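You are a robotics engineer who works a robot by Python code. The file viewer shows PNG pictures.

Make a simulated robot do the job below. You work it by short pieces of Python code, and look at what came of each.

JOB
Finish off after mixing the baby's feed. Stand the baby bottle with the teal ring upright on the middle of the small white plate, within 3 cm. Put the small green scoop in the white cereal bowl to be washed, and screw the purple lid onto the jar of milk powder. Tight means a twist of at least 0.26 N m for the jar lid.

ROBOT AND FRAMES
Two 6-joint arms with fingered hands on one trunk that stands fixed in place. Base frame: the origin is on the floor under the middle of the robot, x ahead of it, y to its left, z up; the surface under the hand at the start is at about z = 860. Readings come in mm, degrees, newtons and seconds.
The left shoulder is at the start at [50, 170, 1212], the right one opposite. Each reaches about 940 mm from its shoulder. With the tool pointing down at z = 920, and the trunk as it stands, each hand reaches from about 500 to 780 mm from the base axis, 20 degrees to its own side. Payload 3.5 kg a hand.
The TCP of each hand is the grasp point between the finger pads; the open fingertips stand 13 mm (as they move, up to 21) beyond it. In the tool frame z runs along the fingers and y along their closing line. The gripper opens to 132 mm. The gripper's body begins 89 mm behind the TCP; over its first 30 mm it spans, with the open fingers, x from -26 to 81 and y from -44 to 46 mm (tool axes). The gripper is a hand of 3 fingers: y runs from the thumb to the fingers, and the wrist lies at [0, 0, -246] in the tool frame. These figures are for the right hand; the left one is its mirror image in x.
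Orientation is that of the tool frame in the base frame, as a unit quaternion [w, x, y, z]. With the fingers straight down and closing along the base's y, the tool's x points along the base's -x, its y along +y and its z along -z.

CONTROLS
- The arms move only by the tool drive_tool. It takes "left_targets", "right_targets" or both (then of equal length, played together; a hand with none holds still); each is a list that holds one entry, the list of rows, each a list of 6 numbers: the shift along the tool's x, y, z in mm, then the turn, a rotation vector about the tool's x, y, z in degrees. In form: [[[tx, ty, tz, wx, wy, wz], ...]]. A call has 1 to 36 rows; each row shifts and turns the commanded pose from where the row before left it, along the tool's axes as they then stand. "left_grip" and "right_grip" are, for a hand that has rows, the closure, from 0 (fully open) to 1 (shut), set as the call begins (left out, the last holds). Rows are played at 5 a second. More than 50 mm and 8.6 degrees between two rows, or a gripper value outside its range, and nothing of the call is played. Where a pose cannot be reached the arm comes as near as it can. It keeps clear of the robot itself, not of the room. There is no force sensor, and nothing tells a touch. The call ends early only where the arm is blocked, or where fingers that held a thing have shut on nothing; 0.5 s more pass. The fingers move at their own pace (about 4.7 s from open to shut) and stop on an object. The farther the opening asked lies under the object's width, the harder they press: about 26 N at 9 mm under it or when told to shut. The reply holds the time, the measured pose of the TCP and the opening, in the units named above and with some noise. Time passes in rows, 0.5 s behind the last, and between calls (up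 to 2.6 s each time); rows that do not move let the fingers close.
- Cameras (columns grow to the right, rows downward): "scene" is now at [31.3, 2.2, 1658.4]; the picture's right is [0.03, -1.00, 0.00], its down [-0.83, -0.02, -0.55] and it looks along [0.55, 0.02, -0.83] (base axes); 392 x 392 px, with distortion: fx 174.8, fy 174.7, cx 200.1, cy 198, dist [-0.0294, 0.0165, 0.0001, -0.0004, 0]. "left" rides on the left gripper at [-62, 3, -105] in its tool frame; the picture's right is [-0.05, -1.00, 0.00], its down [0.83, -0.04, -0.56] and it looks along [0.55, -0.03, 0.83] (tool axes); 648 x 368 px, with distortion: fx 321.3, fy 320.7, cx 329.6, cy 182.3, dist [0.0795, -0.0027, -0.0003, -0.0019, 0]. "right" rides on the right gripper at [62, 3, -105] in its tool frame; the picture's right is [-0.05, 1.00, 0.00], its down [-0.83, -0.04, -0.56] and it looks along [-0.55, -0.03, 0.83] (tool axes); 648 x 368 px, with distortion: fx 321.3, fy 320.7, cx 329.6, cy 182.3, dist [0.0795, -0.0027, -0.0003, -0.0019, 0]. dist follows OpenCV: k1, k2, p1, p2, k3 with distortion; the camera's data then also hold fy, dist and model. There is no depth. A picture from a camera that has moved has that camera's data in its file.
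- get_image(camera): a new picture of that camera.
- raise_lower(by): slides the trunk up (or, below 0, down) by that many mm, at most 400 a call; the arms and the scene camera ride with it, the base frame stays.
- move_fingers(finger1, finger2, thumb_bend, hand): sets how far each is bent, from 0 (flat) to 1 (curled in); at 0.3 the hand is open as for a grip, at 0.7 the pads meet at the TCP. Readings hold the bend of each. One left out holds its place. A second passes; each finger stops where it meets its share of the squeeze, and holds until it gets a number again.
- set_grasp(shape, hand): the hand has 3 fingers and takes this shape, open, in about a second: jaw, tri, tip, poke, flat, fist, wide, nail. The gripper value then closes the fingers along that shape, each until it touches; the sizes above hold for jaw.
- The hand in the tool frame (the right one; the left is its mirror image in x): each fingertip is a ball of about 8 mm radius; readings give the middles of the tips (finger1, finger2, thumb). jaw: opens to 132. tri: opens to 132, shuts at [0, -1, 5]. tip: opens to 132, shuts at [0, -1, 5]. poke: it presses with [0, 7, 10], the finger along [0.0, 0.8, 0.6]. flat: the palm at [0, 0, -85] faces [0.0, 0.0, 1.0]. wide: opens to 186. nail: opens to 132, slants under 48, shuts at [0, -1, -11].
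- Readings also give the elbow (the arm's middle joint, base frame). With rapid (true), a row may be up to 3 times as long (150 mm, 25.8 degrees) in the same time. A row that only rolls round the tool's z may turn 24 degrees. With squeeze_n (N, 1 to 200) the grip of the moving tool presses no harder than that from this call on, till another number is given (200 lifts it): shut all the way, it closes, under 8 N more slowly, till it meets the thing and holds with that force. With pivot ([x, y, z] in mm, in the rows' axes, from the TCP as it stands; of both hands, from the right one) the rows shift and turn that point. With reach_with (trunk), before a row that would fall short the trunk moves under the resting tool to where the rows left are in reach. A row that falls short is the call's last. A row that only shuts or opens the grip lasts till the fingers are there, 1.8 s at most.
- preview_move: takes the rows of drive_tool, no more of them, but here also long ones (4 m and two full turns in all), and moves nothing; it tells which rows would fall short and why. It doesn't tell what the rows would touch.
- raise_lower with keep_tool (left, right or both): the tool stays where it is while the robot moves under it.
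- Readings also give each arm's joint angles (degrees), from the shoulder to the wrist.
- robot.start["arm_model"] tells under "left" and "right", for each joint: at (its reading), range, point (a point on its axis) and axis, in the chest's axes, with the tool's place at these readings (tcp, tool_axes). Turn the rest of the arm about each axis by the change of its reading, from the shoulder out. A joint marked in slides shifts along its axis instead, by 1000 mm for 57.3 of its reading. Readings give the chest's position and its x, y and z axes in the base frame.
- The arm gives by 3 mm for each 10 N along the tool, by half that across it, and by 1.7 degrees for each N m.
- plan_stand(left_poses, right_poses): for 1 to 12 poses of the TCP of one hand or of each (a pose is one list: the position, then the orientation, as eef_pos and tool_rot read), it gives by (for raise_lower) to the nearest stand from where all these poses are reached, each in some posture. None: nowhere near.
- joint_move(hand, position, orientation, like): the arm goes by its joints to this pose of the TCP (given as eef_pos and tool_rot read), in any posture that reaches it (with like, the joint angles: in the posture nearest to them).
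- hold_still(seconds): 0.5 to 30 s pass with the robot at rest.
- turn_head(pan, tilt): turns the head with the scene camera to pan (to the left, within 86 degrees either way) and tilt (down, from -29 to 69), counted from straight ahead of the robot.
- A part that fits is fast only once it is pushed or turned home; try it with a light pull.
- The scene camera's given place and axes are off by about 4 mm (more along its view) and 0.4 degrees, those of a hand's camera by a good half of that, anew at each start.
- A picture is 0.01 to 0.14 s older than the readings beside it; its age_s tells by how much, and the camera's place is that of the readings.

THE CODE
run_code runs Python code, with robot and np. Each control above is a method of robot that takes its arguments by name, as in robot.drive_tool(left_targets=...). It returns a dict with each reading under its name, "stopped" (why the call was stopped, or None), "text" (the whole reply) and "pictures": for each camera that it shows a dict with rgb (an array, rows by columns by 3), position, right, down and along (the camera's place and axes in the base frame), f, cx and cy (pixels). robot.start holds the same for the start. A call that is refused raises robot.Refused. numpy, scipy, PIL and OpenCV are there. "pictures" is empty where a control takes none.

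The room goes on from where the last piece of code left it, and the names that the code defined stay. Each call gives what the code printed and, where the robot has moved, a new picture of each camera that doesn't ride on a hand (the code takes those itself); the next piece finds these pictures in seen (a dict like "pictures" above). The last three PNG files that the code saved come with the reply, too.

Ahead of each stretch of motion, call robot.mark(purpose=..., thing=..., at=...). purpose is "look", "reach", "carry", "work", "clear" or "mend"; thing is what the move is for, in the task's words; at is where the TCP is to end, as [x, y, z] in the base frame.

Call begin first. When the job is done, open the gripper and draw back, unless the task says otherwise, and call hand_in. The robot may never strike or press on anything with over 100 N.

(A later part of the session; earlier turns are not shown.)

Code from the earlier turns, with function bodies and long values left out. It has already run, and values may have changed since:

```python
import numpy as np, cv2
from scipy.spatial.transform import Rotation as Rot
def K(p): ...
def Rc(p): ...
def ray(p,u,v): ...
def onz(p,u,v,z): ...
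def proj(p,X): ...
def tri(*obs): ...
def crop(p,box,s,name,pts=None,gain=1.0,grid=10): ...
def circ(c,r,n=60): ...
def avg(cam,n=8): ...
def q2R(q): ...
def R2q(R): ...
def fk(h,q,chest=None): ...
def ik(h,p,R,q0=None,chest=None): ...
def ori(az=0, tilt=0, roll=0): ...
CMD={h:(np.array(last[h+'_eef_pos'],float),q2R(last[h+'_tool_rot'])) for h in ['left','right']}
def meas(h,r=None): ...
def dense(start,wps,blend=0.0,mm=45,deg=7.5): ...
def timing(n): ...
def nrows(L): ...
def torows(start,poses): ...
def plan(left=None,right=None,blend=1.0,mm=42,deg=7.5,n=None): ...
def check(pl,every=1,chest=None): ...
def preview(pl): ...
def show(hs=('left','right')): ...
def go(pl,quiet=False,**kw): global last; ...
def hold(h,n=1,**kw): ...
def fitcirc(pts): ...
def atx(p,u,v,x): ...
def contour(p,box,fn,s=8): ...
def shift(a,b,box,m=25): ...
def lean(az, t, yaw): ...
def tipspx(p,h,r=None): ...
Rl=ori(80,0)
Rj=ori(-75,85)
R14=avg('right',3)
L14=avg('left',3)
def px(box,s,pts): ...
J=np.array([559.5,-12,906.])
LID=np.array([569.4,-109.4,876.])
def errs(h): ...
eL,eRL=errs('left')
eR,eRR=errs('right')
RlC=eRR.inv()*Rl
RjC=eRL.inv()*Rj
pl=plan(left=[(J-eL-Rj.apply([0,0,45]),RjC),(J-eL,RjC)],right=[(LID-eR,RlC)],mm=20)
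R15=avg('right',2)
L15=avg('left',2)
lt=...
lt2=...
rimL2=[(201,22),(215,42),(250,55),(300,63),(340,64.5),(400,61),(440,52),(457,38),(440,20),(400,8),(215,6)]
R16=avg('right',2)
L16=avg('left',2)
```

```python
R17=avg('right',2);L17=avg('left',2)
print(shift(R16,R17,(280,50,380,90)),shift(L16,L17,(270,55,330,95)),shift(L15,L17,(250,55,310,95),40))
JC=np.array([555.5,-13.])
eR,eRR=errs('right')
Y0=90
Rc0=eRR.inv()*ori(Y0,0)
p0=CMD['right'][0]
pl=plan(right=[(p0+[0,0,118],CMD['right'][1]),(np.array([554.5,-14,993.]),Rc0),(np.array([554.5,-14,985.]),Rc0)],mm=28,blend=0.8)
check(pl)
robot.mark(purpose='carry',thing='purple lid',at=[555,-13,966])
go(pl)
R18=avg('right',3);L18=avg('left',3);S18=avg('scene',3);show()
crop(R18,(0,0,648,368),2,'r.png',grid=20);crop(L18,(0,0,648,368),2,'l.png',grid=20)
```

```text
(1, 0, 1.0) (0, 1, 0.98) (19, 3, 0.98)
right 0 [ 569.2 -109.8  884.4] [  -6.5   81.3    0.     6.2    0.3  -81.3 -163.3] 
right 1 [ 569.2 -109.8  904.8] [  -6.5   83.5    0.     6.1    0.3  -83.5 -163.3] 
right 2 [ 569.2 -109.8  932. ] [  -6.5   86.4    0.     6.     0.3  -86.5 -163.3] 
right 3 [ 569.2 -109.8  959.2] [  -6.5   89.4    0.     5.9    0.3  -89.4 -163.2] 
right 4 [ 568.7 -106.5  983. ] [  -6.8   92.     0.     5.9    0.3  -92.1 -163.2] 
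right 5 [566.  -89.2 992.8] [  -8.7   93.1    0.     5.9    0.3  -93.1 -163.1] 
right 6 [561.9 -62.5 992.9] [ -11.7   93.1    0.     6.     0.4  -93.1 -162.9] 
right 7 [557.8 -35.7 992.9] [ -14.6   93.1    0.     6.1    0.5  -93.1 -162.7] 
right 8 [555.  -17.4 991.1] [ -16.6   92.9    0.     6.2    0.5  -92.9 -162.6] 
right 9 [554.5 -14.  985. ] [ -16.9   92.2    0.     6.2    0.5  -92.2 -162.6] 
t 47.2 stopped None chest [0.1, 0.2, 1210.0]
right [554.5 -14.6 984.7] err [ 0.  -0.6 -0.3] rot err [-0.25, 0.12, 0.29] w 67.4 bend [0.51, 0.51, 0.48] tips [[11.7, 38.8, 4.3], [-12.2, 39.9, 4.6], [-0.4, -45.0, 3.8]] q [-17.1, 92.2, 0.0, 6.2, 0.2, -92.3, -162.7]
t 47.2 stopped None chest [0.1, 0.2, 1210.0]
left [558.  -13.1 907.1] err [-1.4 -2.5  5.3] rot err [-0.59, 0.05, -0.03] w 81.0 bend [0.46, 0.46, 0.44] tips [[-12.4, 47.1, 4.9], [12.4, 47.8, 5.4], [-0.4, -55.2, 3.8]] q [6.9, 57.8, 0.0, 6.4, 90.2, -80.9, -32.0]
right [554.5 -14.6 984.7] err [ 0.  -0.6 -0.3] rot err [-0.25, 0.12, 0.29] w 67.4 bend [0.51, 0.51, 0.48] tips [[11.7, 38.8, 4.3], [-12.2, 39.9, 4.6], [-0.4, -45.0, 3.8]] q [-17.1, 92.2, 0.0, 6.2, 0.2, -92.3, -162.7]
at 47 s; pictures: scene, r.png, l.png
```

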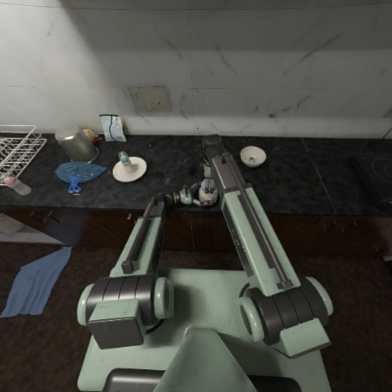

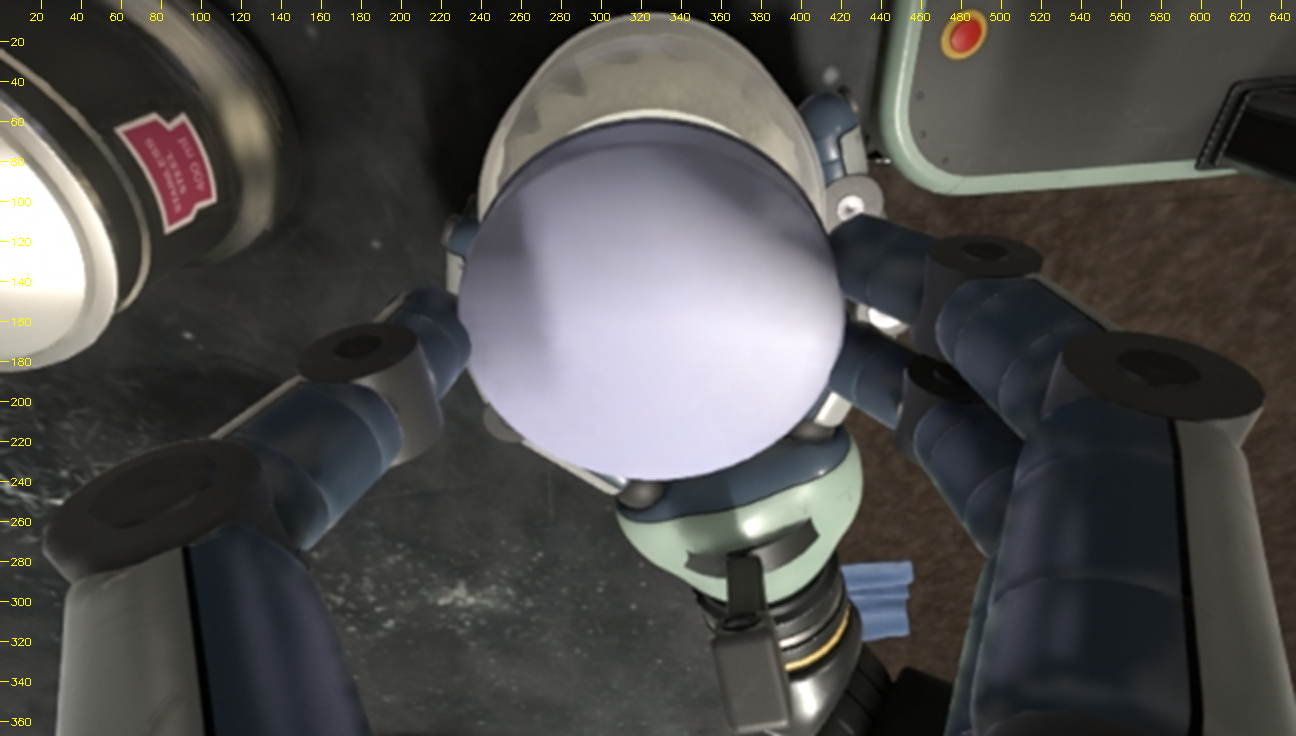

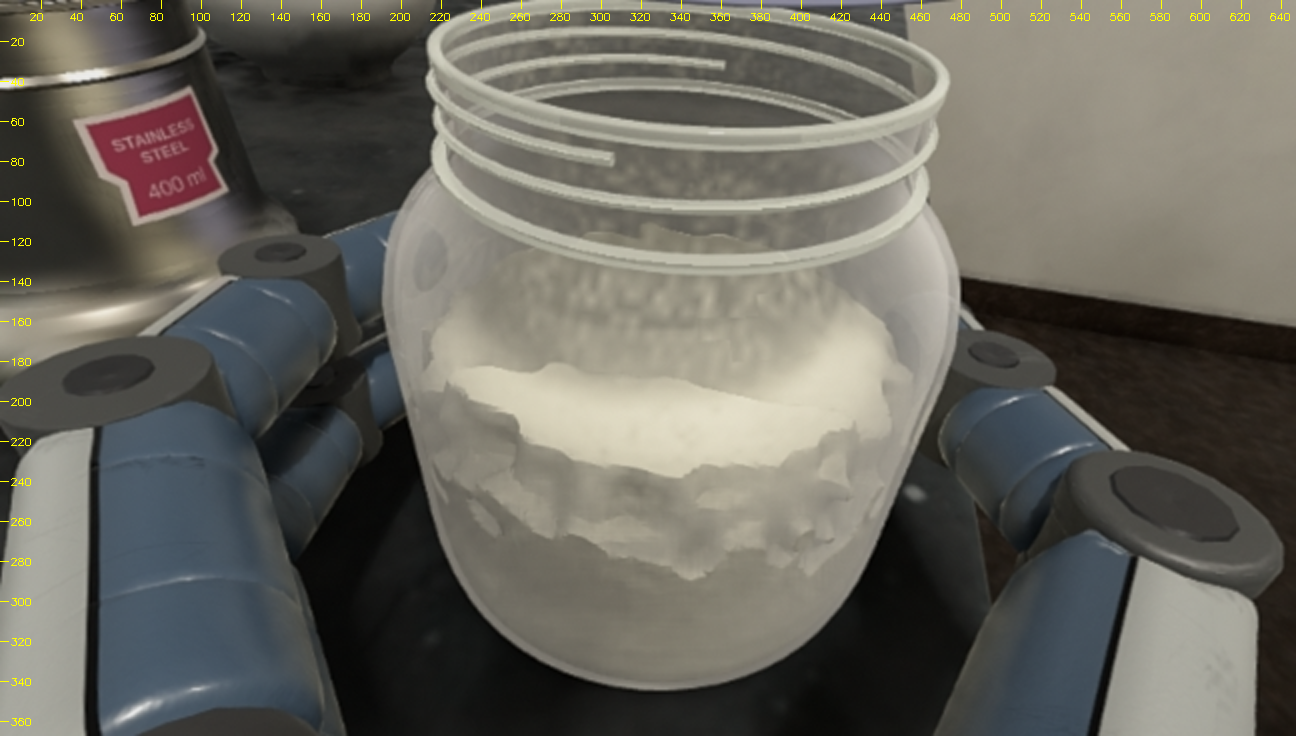

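```python
crop(R18,(215,0,445,250),5,'r.png',grid=10,gain=1.2)
lt3=[(229,153),(238,117),(273,83),(326,70.5),(383,84.5),(412,116),(422,153),(413,191),(380,226),(324,239),(274,227),(239,192)]
pp,R=meas('right')
for z in (984,985,986): c_=fitcirc([onz(R18,*q,z) for q in lt3]);print(z,c_,R.inv().apply(np.r_[c_[0][:2],z]-pp))
# bead in R14 for reference
bd=px((305,220),8,[(177,470),(215,320),(350,185),(520,115),(690,95),(870,122),(1020,205),(1110,350)])
for z in (943,945,947): print('bead14',z,fitcirc([onz(R14,*q,z) for q in bd])[0])
bd2=[(250,95),(270,72.5),(295,59),(328,53.5),(360,59),(385,74),(403,95)]
for z in (943,945,947): print('bead18',z,fitcirc([onz(R18,*q,z) for q in bd2])[0],onz(R18,328,53.5,z))
print('jar shift',onz(L18,306.8,78.8,954)-onz(L15,289,76.5,954),onz(L18,362,32,947.7)-onz(L15,352.5,30.7,947.7))
c=[555.8,-12.8]
pts=np.vstack([circ([*c,z],r,100) for z,r in [(872,46),(922,46),(945,34.7)]])
crop(R18,(215,0,445,150),6,'r2.png',grid=10,pts=proj(R18,pts))
```

```text
984 (array([555.7, -11.7,  36.8]), np.float64(0.3389622580962113)) [-2.9 -1.2  0.7]
985 (array([555.6, -12.3,  36.4]), np.float64(0.3357462973932163)) [-2.3 -1.1 -0.3]
986 (array([555.6, -12.9,  36.1]), np.float64(0.3325303366901975)) [-1.7 -1.1 -1.3]
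bead14 943 [559.  -11.6  35.6]
bead14 945 [558.9 -14.   35. ]
bead14 947 [558.9 -16.4  34.5]
bead18 943 [556.   -1.4  43.2] [552.9 -44.5 943. ]
bead18 945 [555.9  -2.4  42.6] [552.9 -44.9 945. ]
bead18 947 [555.8  -3.4  42. ] [552.9 -45.3 947. ]
jar shift [-3.6 -0.4  0. ] [-3.5 -0.1  0. ]
at 47 s; pictures: r.png, r2.png
```

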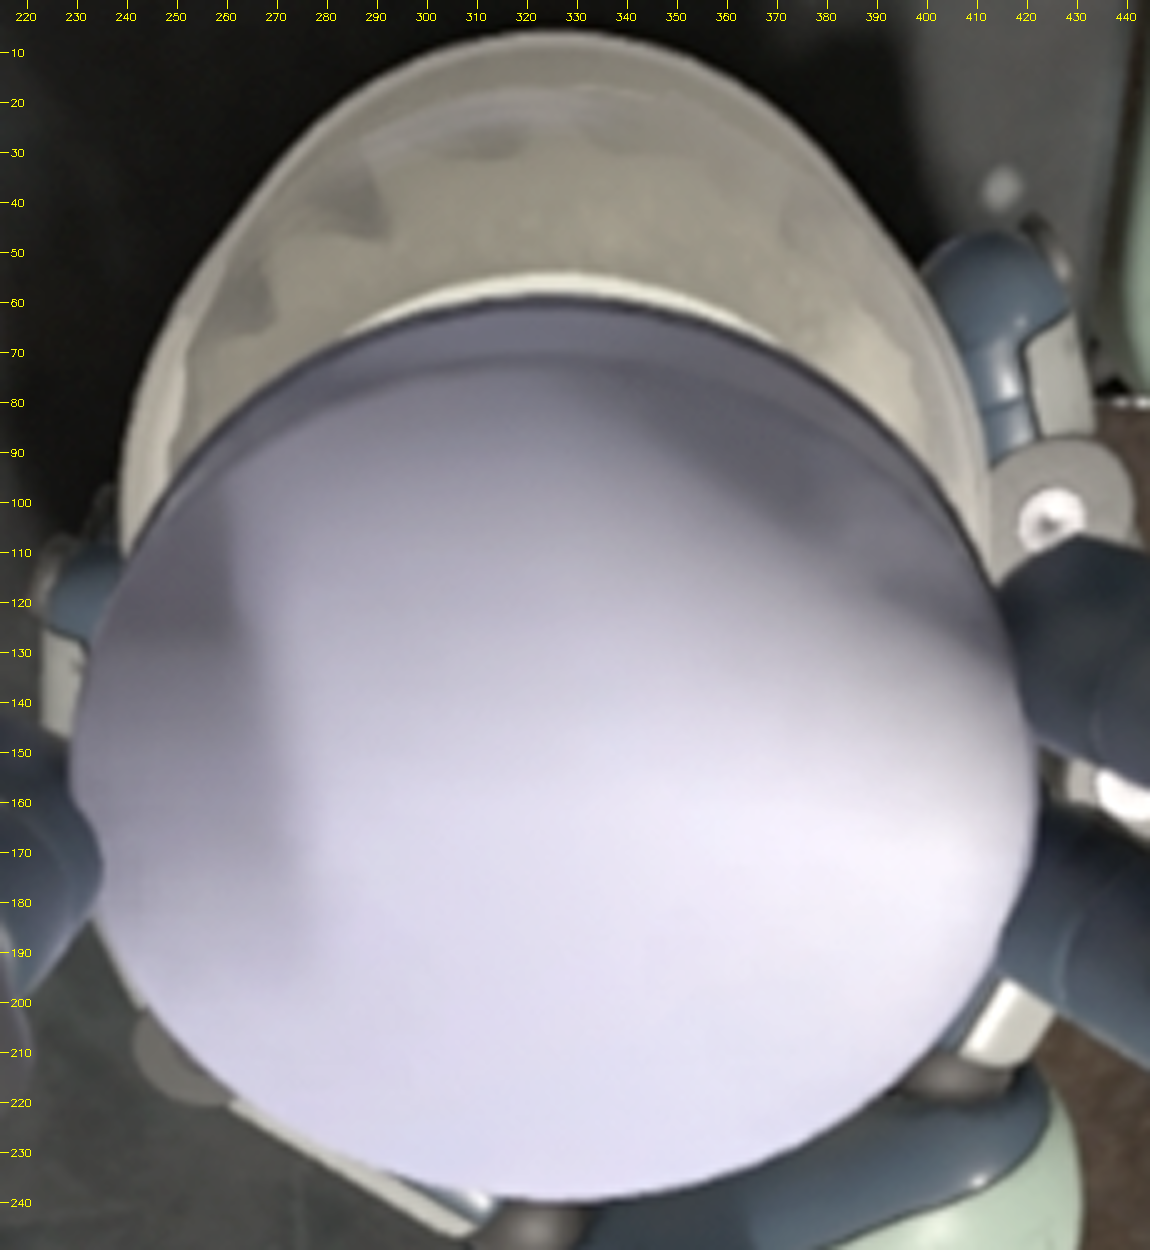

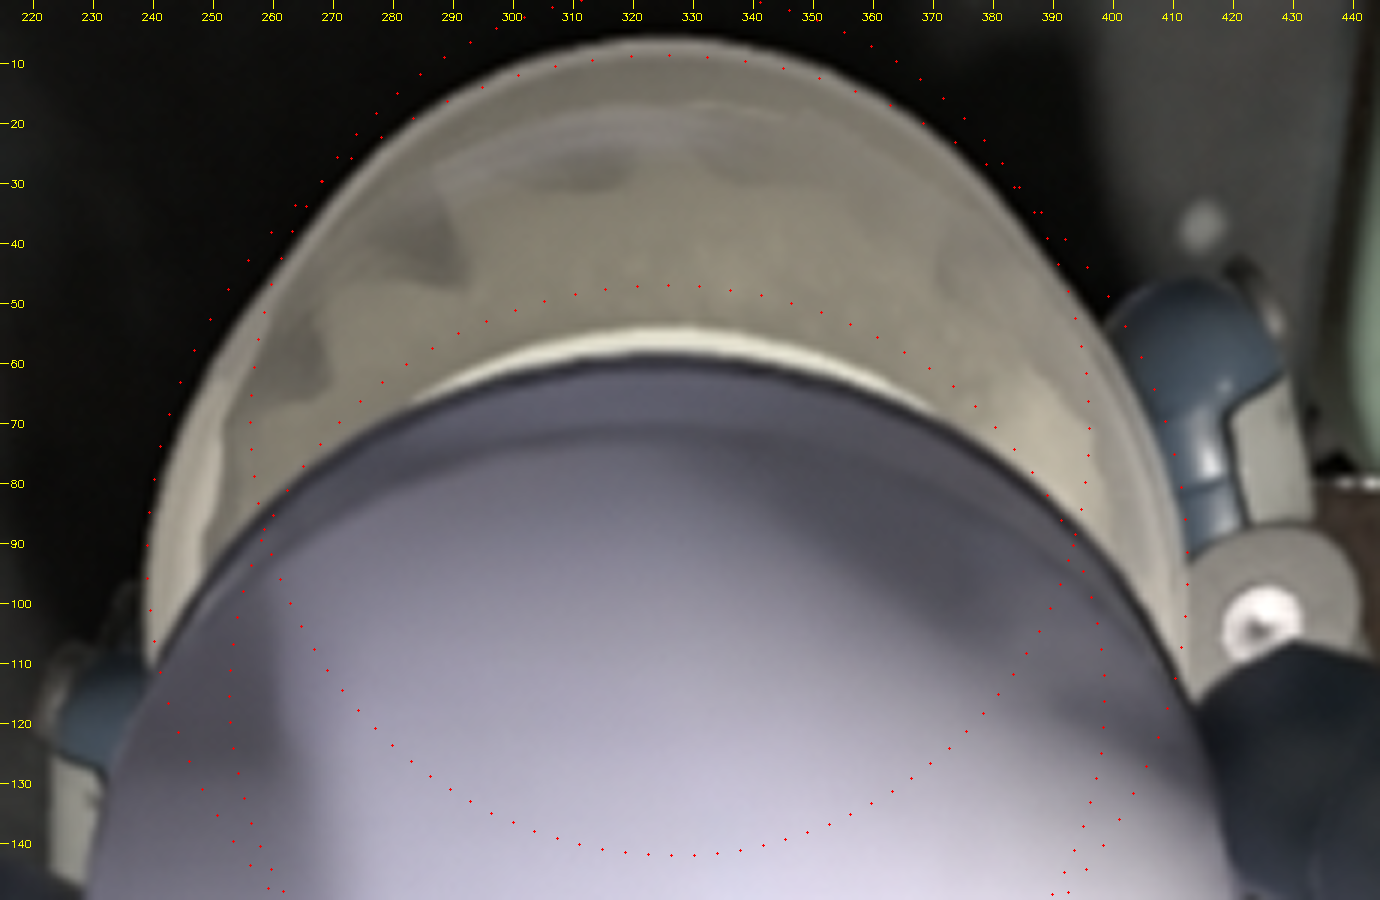

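```python
JC=np.array([555.9,-10.3]); LO=np.array([-2.1,-1.3,0])
def lidc(): p,R=meas('right'); return p+R.apply(LO)
print(lidc())
tgt=CMD['right'][0]+np.r_[JC-lidc()[:2],0]; tgt[2]=967
robot.mark(purpose='carry',thing='purple lid',at=tgt.tolist())
go(plan(right=[(tgt+[0,0,10],Rc0),(tgt,Rc0)],mm=6,blend=.5))
print(lidc())
R19=avg('right',2);L19=avg('left',2);show(['left'])
crop(R19,(0,0,648,368),2,'r.png',grid=20);crop(L19,(140,0,540,200),3,'l.png',grid=20)
```

```text
[555.8 -12.5 984.7]
t 48.3 stopped None chest [0.1, 0.2, 1210.1]
right [554.8 -11.1 967.6] err [0.2 0.7 0.6] rot err [-0.25, 0.12, 0.21] w 67.4 bend [0.51, 0.51, 0.48] tips [[11.7, 38.8, 4.3], [-12.2, 39.9, 4.6], [-0.4, -45.0, 3.8]] q [-17.3, 90.3, 0.0, 6.3, 0.3, -90.5, -162.4]
[556.1  -9.  967.6]
t 48.3 stopped None chest [0.1, 0.2, 1210.1]
left [558.1 -13.  907.1] err [-1.3 -2.4  5.3] rot err [-0.64, -0.01, 0.01] w 81.1 bend [0.46, 0.46, 0.44] tips [[-12.4, 47.1, 4.9], [12.4, 47.8, 5.4], [-0.4, -55.2, 3.8]] q [7.0, 57.8, 0.0, 6.4, 90.1, -80.9, -32.0]
at 48 s; pictures: scene, r.png, l.png
```

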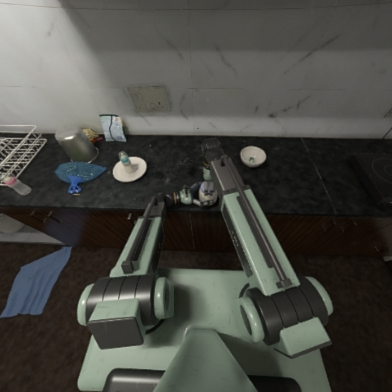

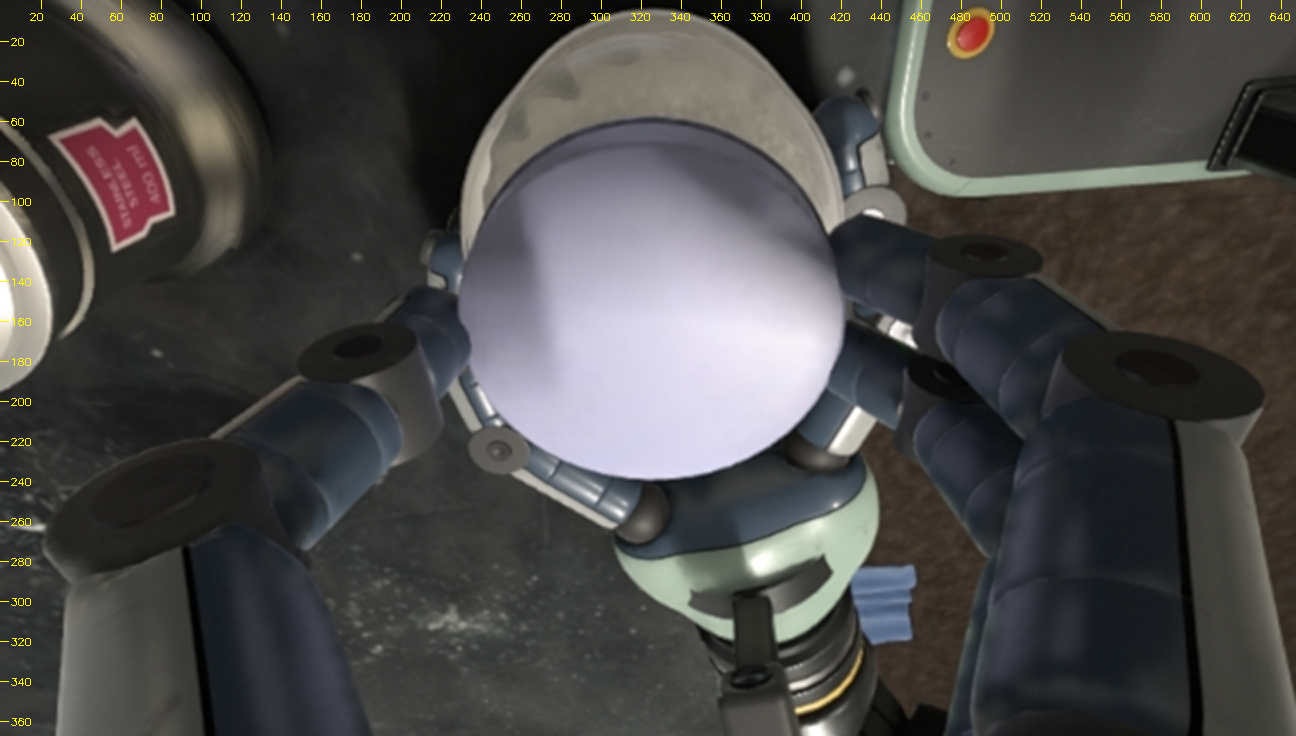

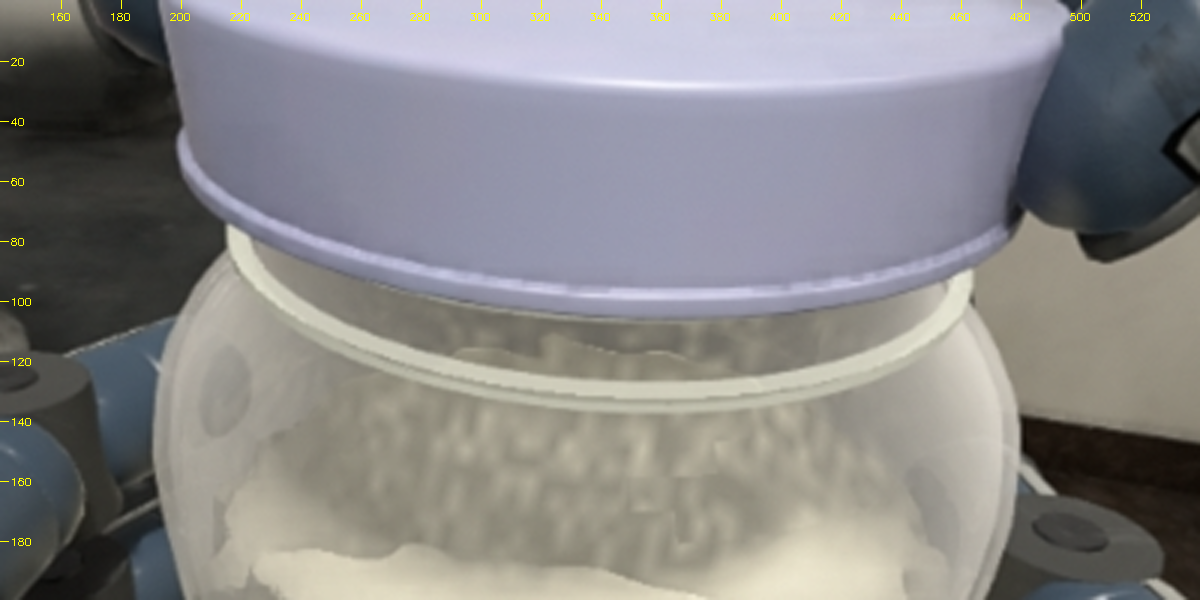

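```python
tgt=CMD['right'][0]+[0,-0.8,-4.5]
robot.mark(purpose='work',thing='purple lid',at=tgt.tolist())
go(plan(right=[(tgt,Rc0)],n=2))
print(lidc())
R20=avg('right',2);L20=avg('left',2);show(['left'])
print(shift(R19,R20,(280,50,380,90)),shift(L19,L20,(300,15,400,45)))
crop(L20,(140,0,540,200),3,'l.png',grid=20)
```

```text
t 49.0 stopped None chest [-0.2, 0.5, 1211.8]
right [553.  -11.3 963.9] err [-1.6  1.3  1.4] rot err [-0.42, -0.2, 0.13] w 67.2 bend [0.51, 0.51, 0.48] tips [[12.2, 40.3, 4.5], [-12.2, 39.9, 4.6], [-0.4, -45.0, 3.8]] q [-17.3, 90.1, 0.0, 6.2, 0.2, -90.0, -162.4]
[554.3  -9.2 963.9]
t 49.0 stopped None chest [-0.2, 0.5, 1211.8]
left [558.  -12.9 907.2] err [-1.4 -2.3  5.4] rot err [-0.2, 0.16, -0.1] w 81.0 bend [0.46, 0.46, 0.44] tips [[-12.4, 47.1, 4.9], [12.4, 47.8, 5.4], [-0.4, -55.2, 3.8]] q [6.9, 58.0, 0.0, 6.3, 89.8, -80.7, -31.8]
(0, 0, 0.99) (4, 15, 1.0)
at 49 s; pictures: scene, l.png
```

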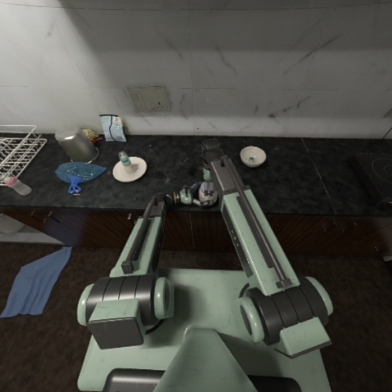

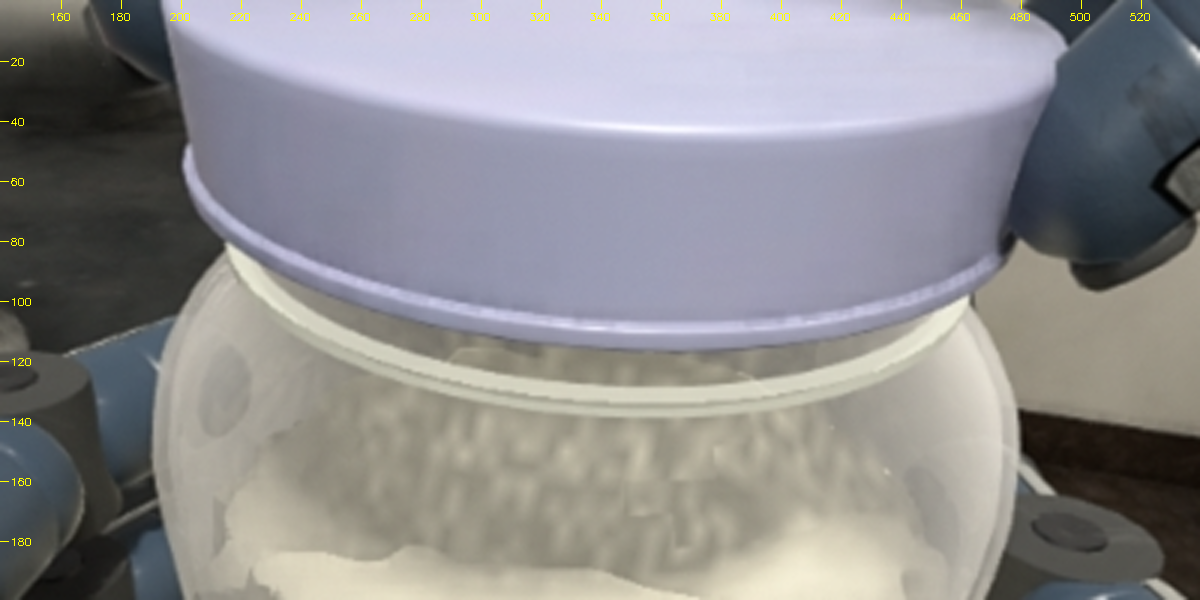

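```python
PIV=CMD['right'][0]+CMD['right'][1].apply(LO)+[0.3,-0.3,0]
Z0=PIV[2]; ANG=0.
def scr(a):
    R=Rc0*Rot.from_euler('z',a,degrees=True)
    return (PIV-R.apply(LO)-[0,0,min(a/16,1)*1.0+3.0*a/360],R)
def turn(to,step=8.3):
    global ANG
    n=int(np.ceil((to-ANG)/step)); A=np.linspace(ANG,to,n+1)[1:]
    r=go({'right':[scr(a) for a in A]},quiet=True); ANG=to; show(); print('lid centre',lidc()); return r
robot.mark(purpose='work',thing='purple lid',at=scr(300)[0].tolist())
turn(182)
R21=avg('right',1);L21=avg('left',2)
print(shift(R19,R21,(280,50,380,90)),shift(L20,L21,(260,215,420,300)))
crop(L21,(0,0,648,368),2,'l.png',grid=20);crop(R21,(0,0,648,368),2,'r.png',grid=20)
```

```text
t 53.9 stopped None chest [-0.3, 0.6, 1211.7]
left [558.1 -12.8 907.2] err [-1.3 -2.2  5.4] rot err [-0.07, 0.07, -0.1] w 81.1 bend [0.46, 0.46, 0.44] tips [[-12.4, 47.1, 4.9], [12.4, 47.8, 5.4], [0.4, -54.1, 4.4]] q [7.0, 58.0, 0.0, 6.4, 89.7, -80.7, -31.8]
right [556.3  -8.6 962. ] err [-1.3  0.2  2. ] rot err [-0.17, 0.2, 0.51] w 67.0 bend [0.51, 0.51, 0.48] tips [[11.8, 39.1, 5.7], [-12.2, 39.9, 4.6], [-0.4, -45.0, 3.8]] q [-17.5, 89.8, 0.0, 6.5, 0.3, -90.0, 19.6]
lid centre [554.9 -10.7 962. ]
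(-1, -1, 0.48) (-1, 0, 0.99)
at 54 s; pictures: scene, l.png, r.png
```

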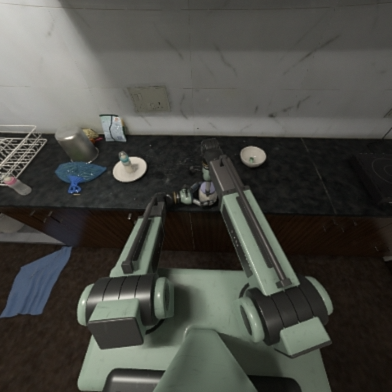

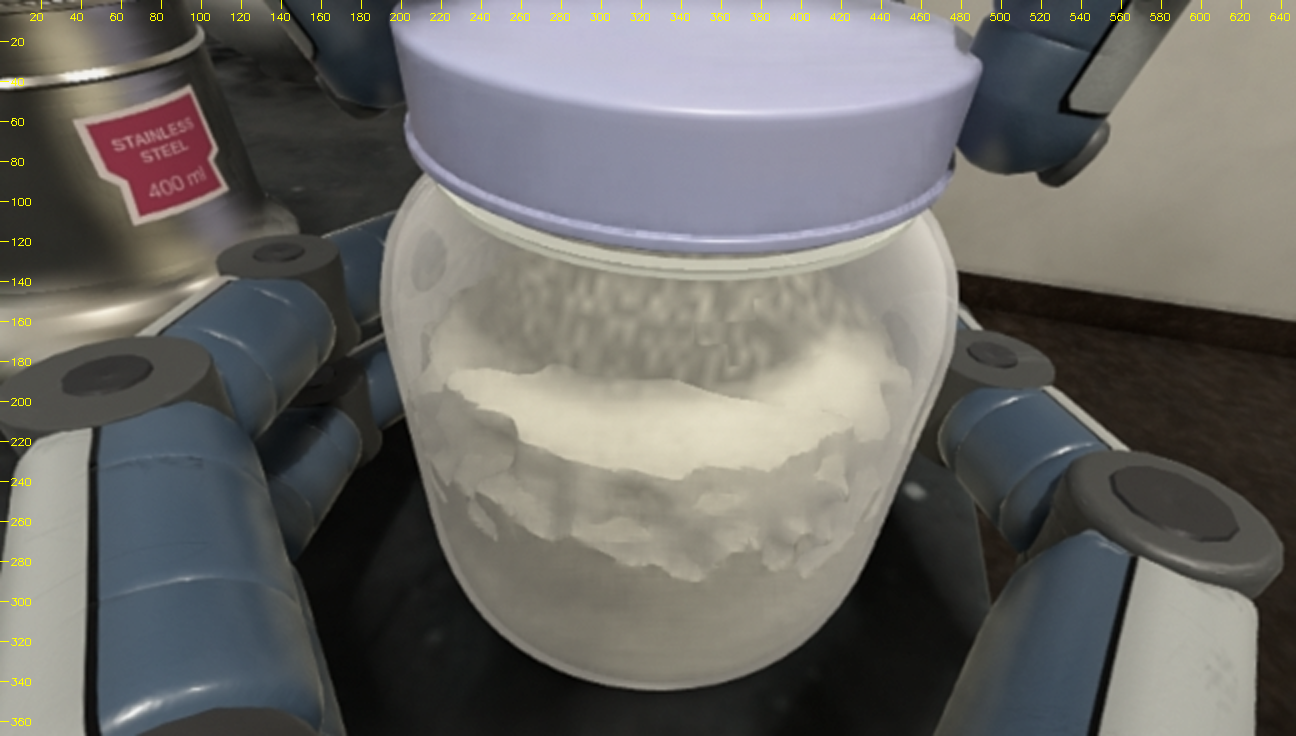

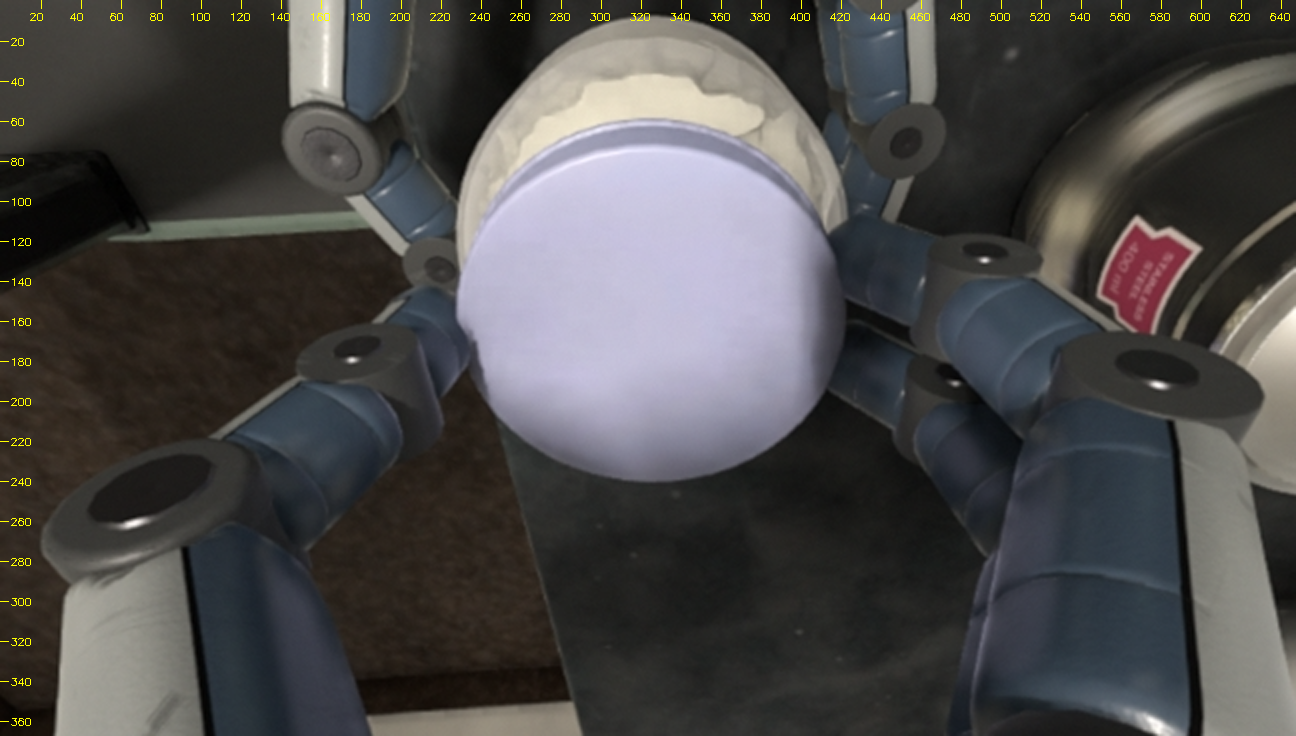

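```python
def lag(): return np.degrees(errs('right')[1].as_rotvec())[2]
for a in (256,289,322):
    r=turn(a); Lx=avg('left',2); s_=shift(L20,Lx,(260,215,420,300),40)
    print('ANG',a,'lag',lag(),'jar',s_,'lid',shift(L21,Lx,(300,40,400,70)))
    if r['stopped'] or lag()>0.9 or abs(s_[0])>4: break
R22=avg('right',1);L22=Lx
crop(L22,(0,0,648,368),2,'l.png',grid=20);crop(R22,(0,0,648,368),2,'r.png',grid=20)
```

```text
t 56.2 stopped None chest [-0.2, 0.7, 1211.7]
left [558.1 -12.8 907.2] err [-1.3 -2.2  5.4] rot err [-0.18, 0.07, -0.44] w 81.1 bend [0.46, 0.46, 0.44] tips [[-12.4, 47.1, 4.9], [12.4, 47.8, 5.4], [0.4, -54.1, 4.4]] q [7.0, 58.1, 0.0, 6.4, 89.6, -80.9, -31.7]
right [557.9 -10.1 962.1] err [-0.7  1.5  2.7] rot err [-0.03, -0.18, 0.82] w 66.9 bend [0.51, 0.51, 0.49] tips [[11.8, 39.1, 5.7], [-12.2, 39.9, 4.6], [-0.4, -45.0, 3.8]] q [-17.2, 89.7, 0.0, 6.4, 0.4, -89.5, 92.9]
lid centre [555.5  -9.4 962.1]
ANG 256 lag 0.8173391607165421 jar (0, 1, 0.93) lid (-25, -14, 0.27)
t 57.6 stopped None chest [0.0, 0.5, 1211.7]
left [559.2 -13.9 908.2] err [-0.2 -3.3  6.4] rot err [-0.18, 0.01, -1.73] w 80.6 bend [0.47, 0.46, 0.45] tips [[-12.4, 47.1, 4.9], [12.4, 47.7, 5.3], [-0.2, -54.4, 3.3]] q [6.9, 58.3, 0.0, 6.6, 88.8, -82.0, -31.5]
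right [559.1 -12.5 961.8] err [1.3 0.2 2.7] rot err [-0.5, -0.13, 2.21] w 65.4 bend [0.53, 0.51, 0.49] tips [[12.0, 36.4, 5.7], [-12.2, 39.9, 4.6], [0.6, -43.5, 4.2]] q [-17.3, 89.6, 0.0, 6.5, 0.0, -89.7, 124.5]
lid centre [557.5 -10.6 961.8]
ANG 289 lag 2.205862827168064 jar (-10, 10, 0.94) lid (4, 12, 0.99)
at 58 s; pictures: scene, l.png, r.png
```

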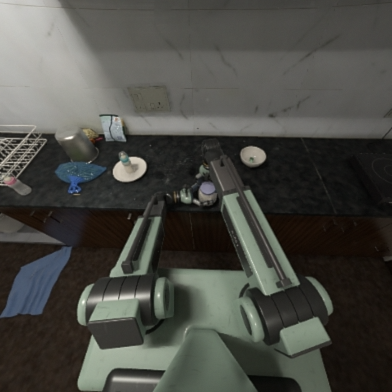

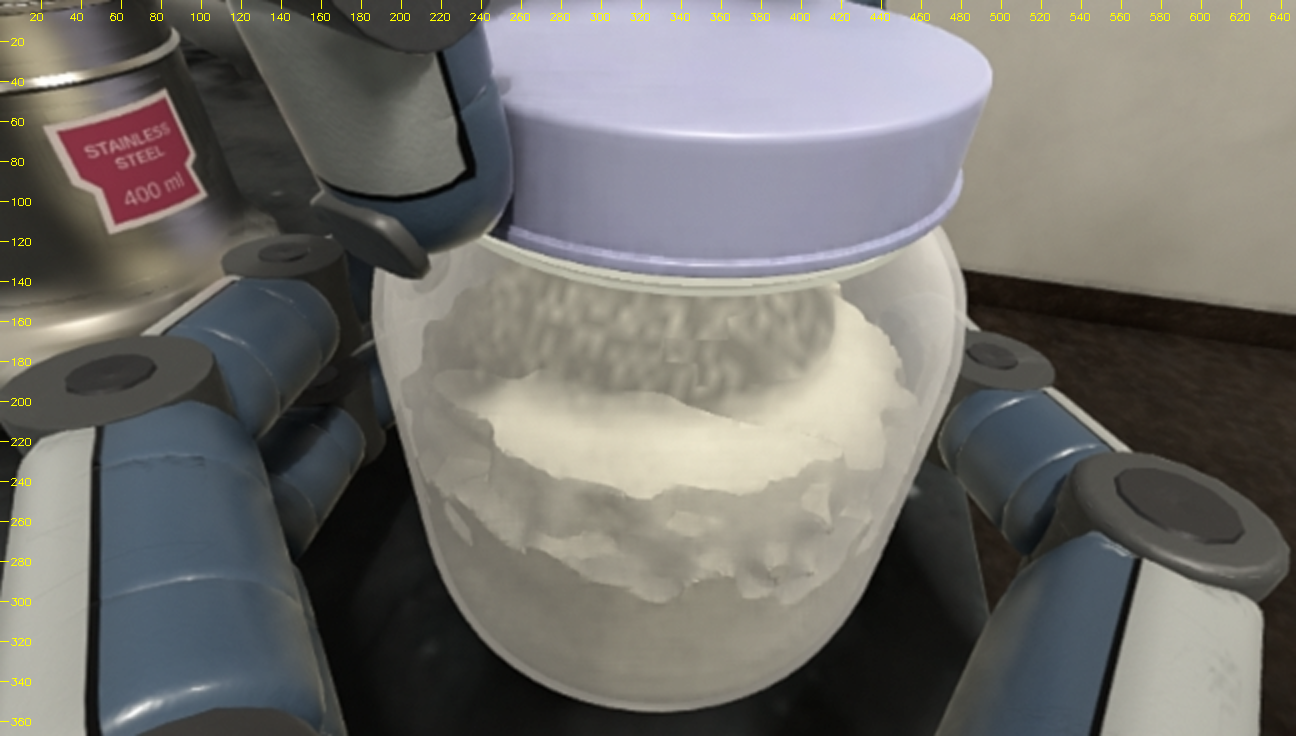

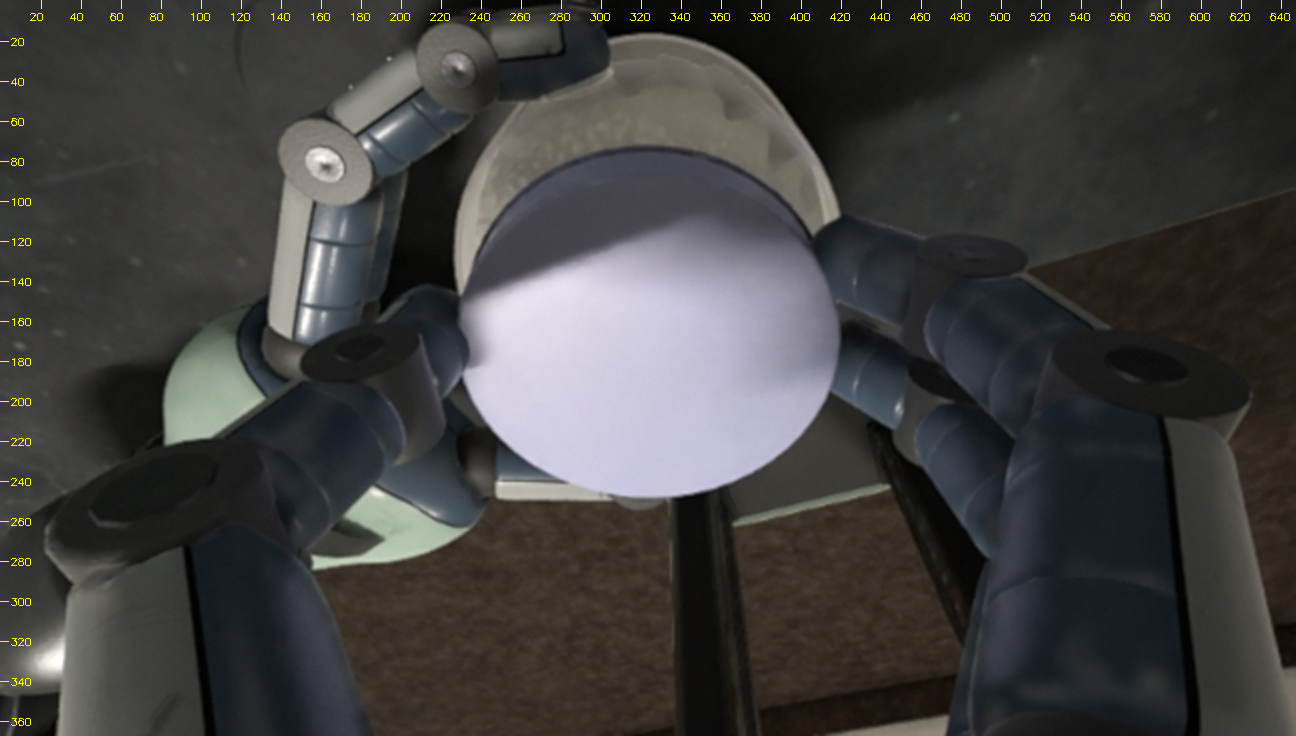

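```python
pr,Rr=CMD['right']; plf,Rlf=CMD['left']
upR=pr+[0,-45,125]; backL=plf-Rlf.apply([0,0,125])+[0,0,30]
robot.mark(purpose='clear',thing='purple lid',at=upR.tolist())
hold('right',1,right_grip=0.27)
robot.mark(purpose='clear',thing='jar of milk powder',at=backL.tolist())
hold('left',1,left_grip=0.03)
L23=avg('left',1)
crop(L23,(0,0,648,368),2,'l.png',grid=20)
pl=plan(right=[(pr+[0,0,50],Rr),(upR,Rr)],left=[(plf-Rlf.apply([0,0,60])+[0,0,3],Rlf),(backL,Rlf)],mm=30)
check(pl,3)
```

```text
t 58.9 stopped None chest [0.3, 0.7, 1211.6]
right [557.2 -12.6 958.8] err [-0.6  0.1 -0.3] rot err [-0.35, 0.09, 0.23] w 97.7 bend [0.41, 0.41, 0.4] tips [[11.8, 56.4, 5.2], [-11.8, 55.8, 4.5], [0.8, -56.9, 4.4]] q [-17.1, 89.3, 0.0, 6.4, 0.2, -89.5, 126.3]
t 60.2 stopped None chest [0.2, 0.6, 1211.6]
left [558.8 -12.5 907.9] err [-0.6 -1.9  6.1] rot err [-0.07, 0.06, 0.12] w 127.5 bend [0.31, 0.31, 0.32] tips [[-11.8, 72.1, 5.7], [12.5, 72.7, 4.4], [0.3, -74.3, 3.7]] q [6.9, 58.0, 0.0, 6.3, 89.7, -80.6, -31.8]
left 0 [557.2  -2.  903. ] [  8.3  57.4   0.    6.5  89.1 -81.7 -32.5] 
left 3 [539.8  63.4 919.3] [ 16.9  58.8   0.    5.8  84.4 -89.1 -31.6] 
left 6 [527.5 109.8 943.1] [ 23.1  61.3   0.    5.4  81.5 -94.7 -29.7] 
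right 0 [557.8 -12.7 968.3] [-16.9  90.2   0.    6.4   0.5 -90.2 126.4] 
right 3 [ 557.8  -29.2 1036.5] [-15.2  97.6   0.    6.4   0.5 -97.6 124.7] 
right 6 [ 557.8  -57.7 1084.1] [ -12.2  102.8    0.     6.5    0.5 -102.8  121.7]
at 60 s; pictures: scene, l.png
```

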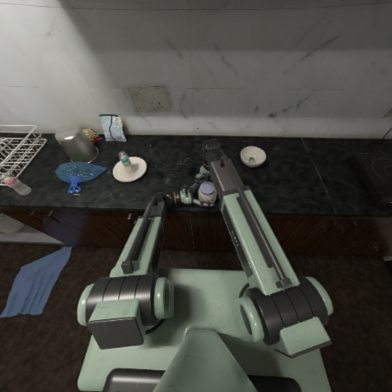

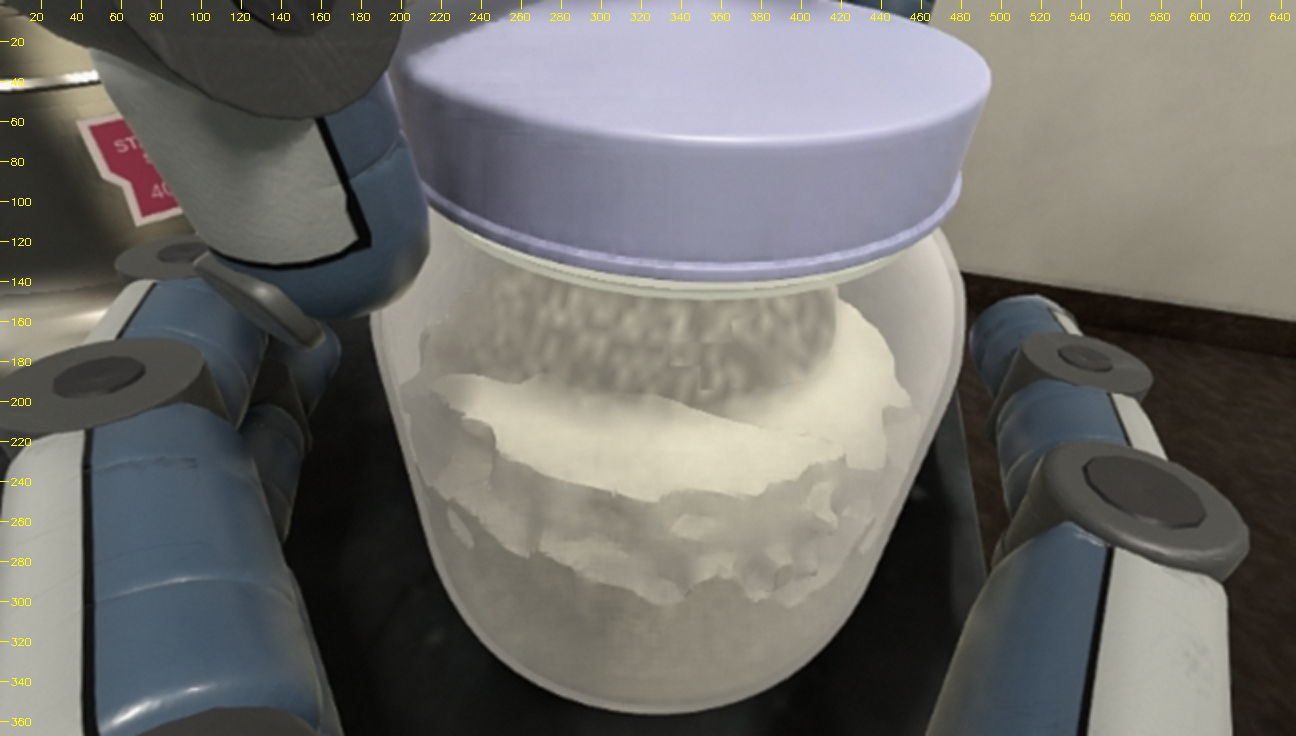

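```python
go(pl,right_grip=0.0,left_grip=0.0)
L24=avg('left',2);S24=avg('scene',4);R24=avg('right',1)
crop(L24,(0,0,648,368),2,'l.png',grid=0);crop(S24,(40,105,300,225),6,'s.png',grid=0,gain=1.2);crop(S18,(230,135,280,175),14,'s2.png',grid=0)
```

```text
t 62.1 stopped None chest [0.2, 0.7, 1211.6]
left [528.  108.  947.5] err [ 0.5 -1.8  4.4] rot err [-0.12, -0.01, 0.07] w 130.7 bend [0.3, 0.3, 0.31] tips [[-11.8, 73.6, 5.9], [11.8, 74.4, 5.2], [0.0, -75.9, 3.9]] q [22.8, 61.9, 0.0, 5.2, 81.6, -94.6, -29.0]
right [ 557.3  -56.7 1084.2] err [-0.5  1.   0.1] rot err [-0.25, -0.04, 0.23] w 132.2 bend [0.3, 0.3, 0.3] tips [[11.9, 73.4, 5.8], [-12.8, 74.1, 5.3], [0.1, -75.2, 4.1]] q [-12.4, 102.9, 0.0, 6.5, 0.3, -102.9, 121.6]
at 62 s; pictures: scene, l.png, s.png, s2.png
```

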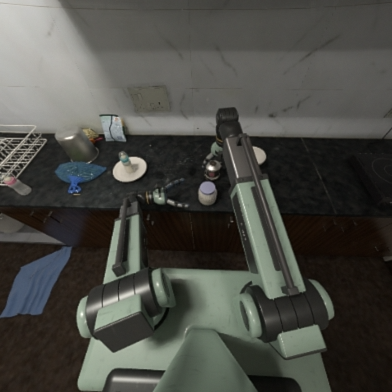

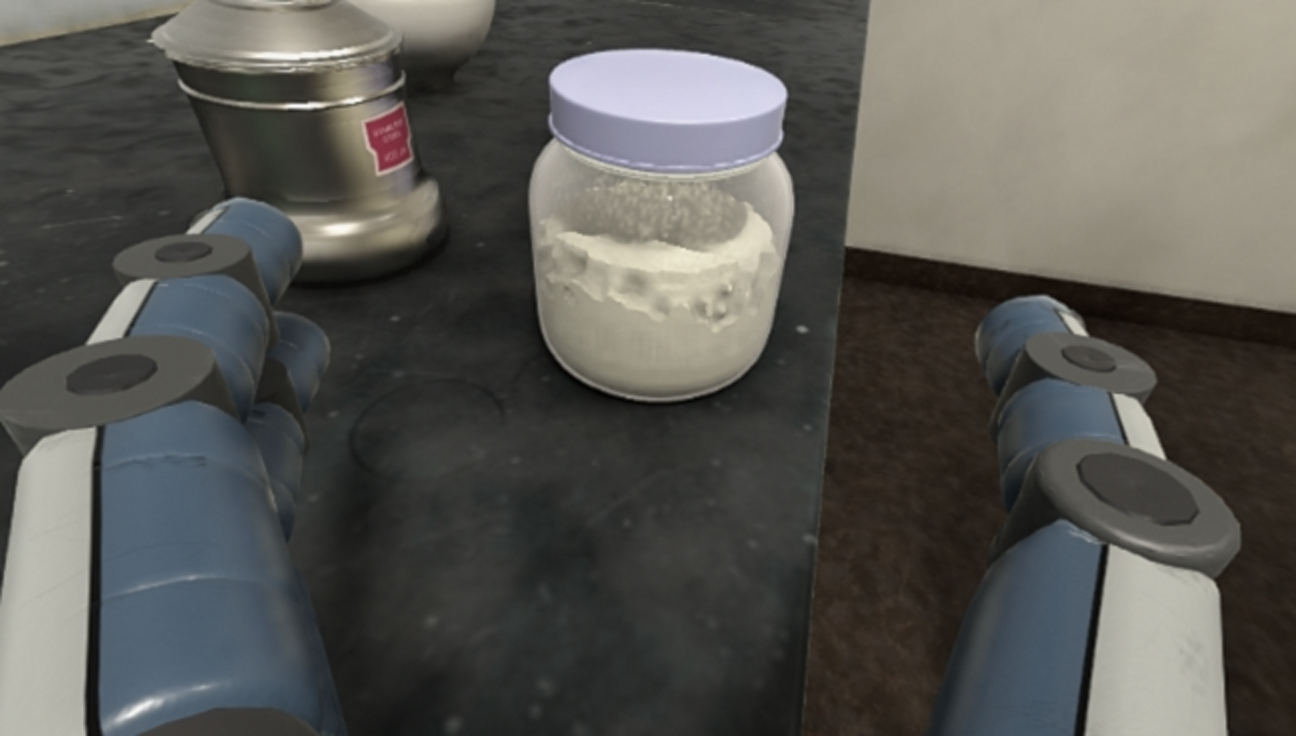

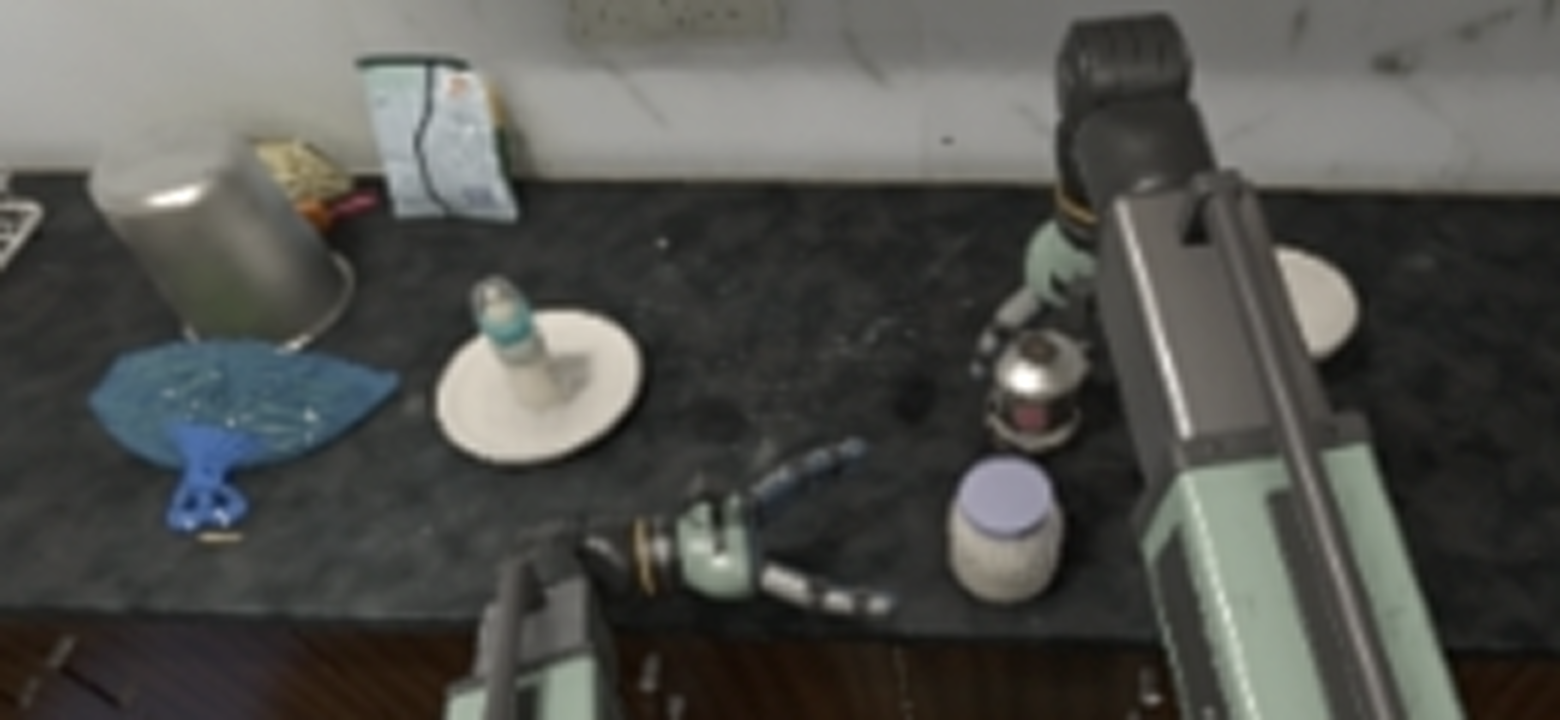

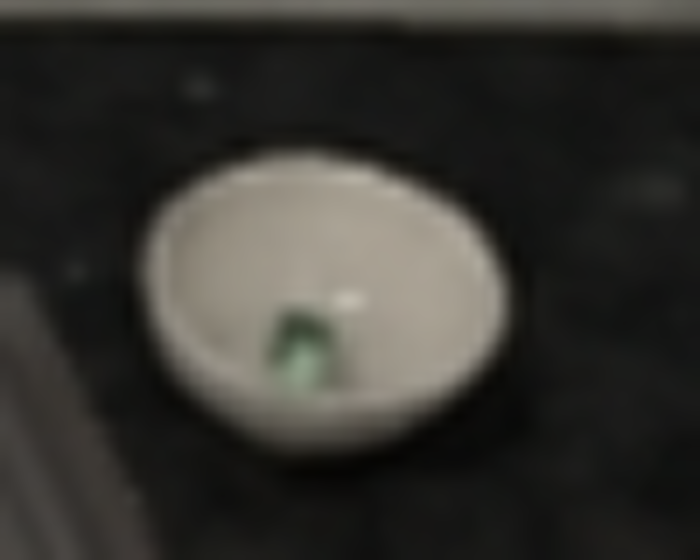

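Request:
hand_in()

```text
Handed in.
```

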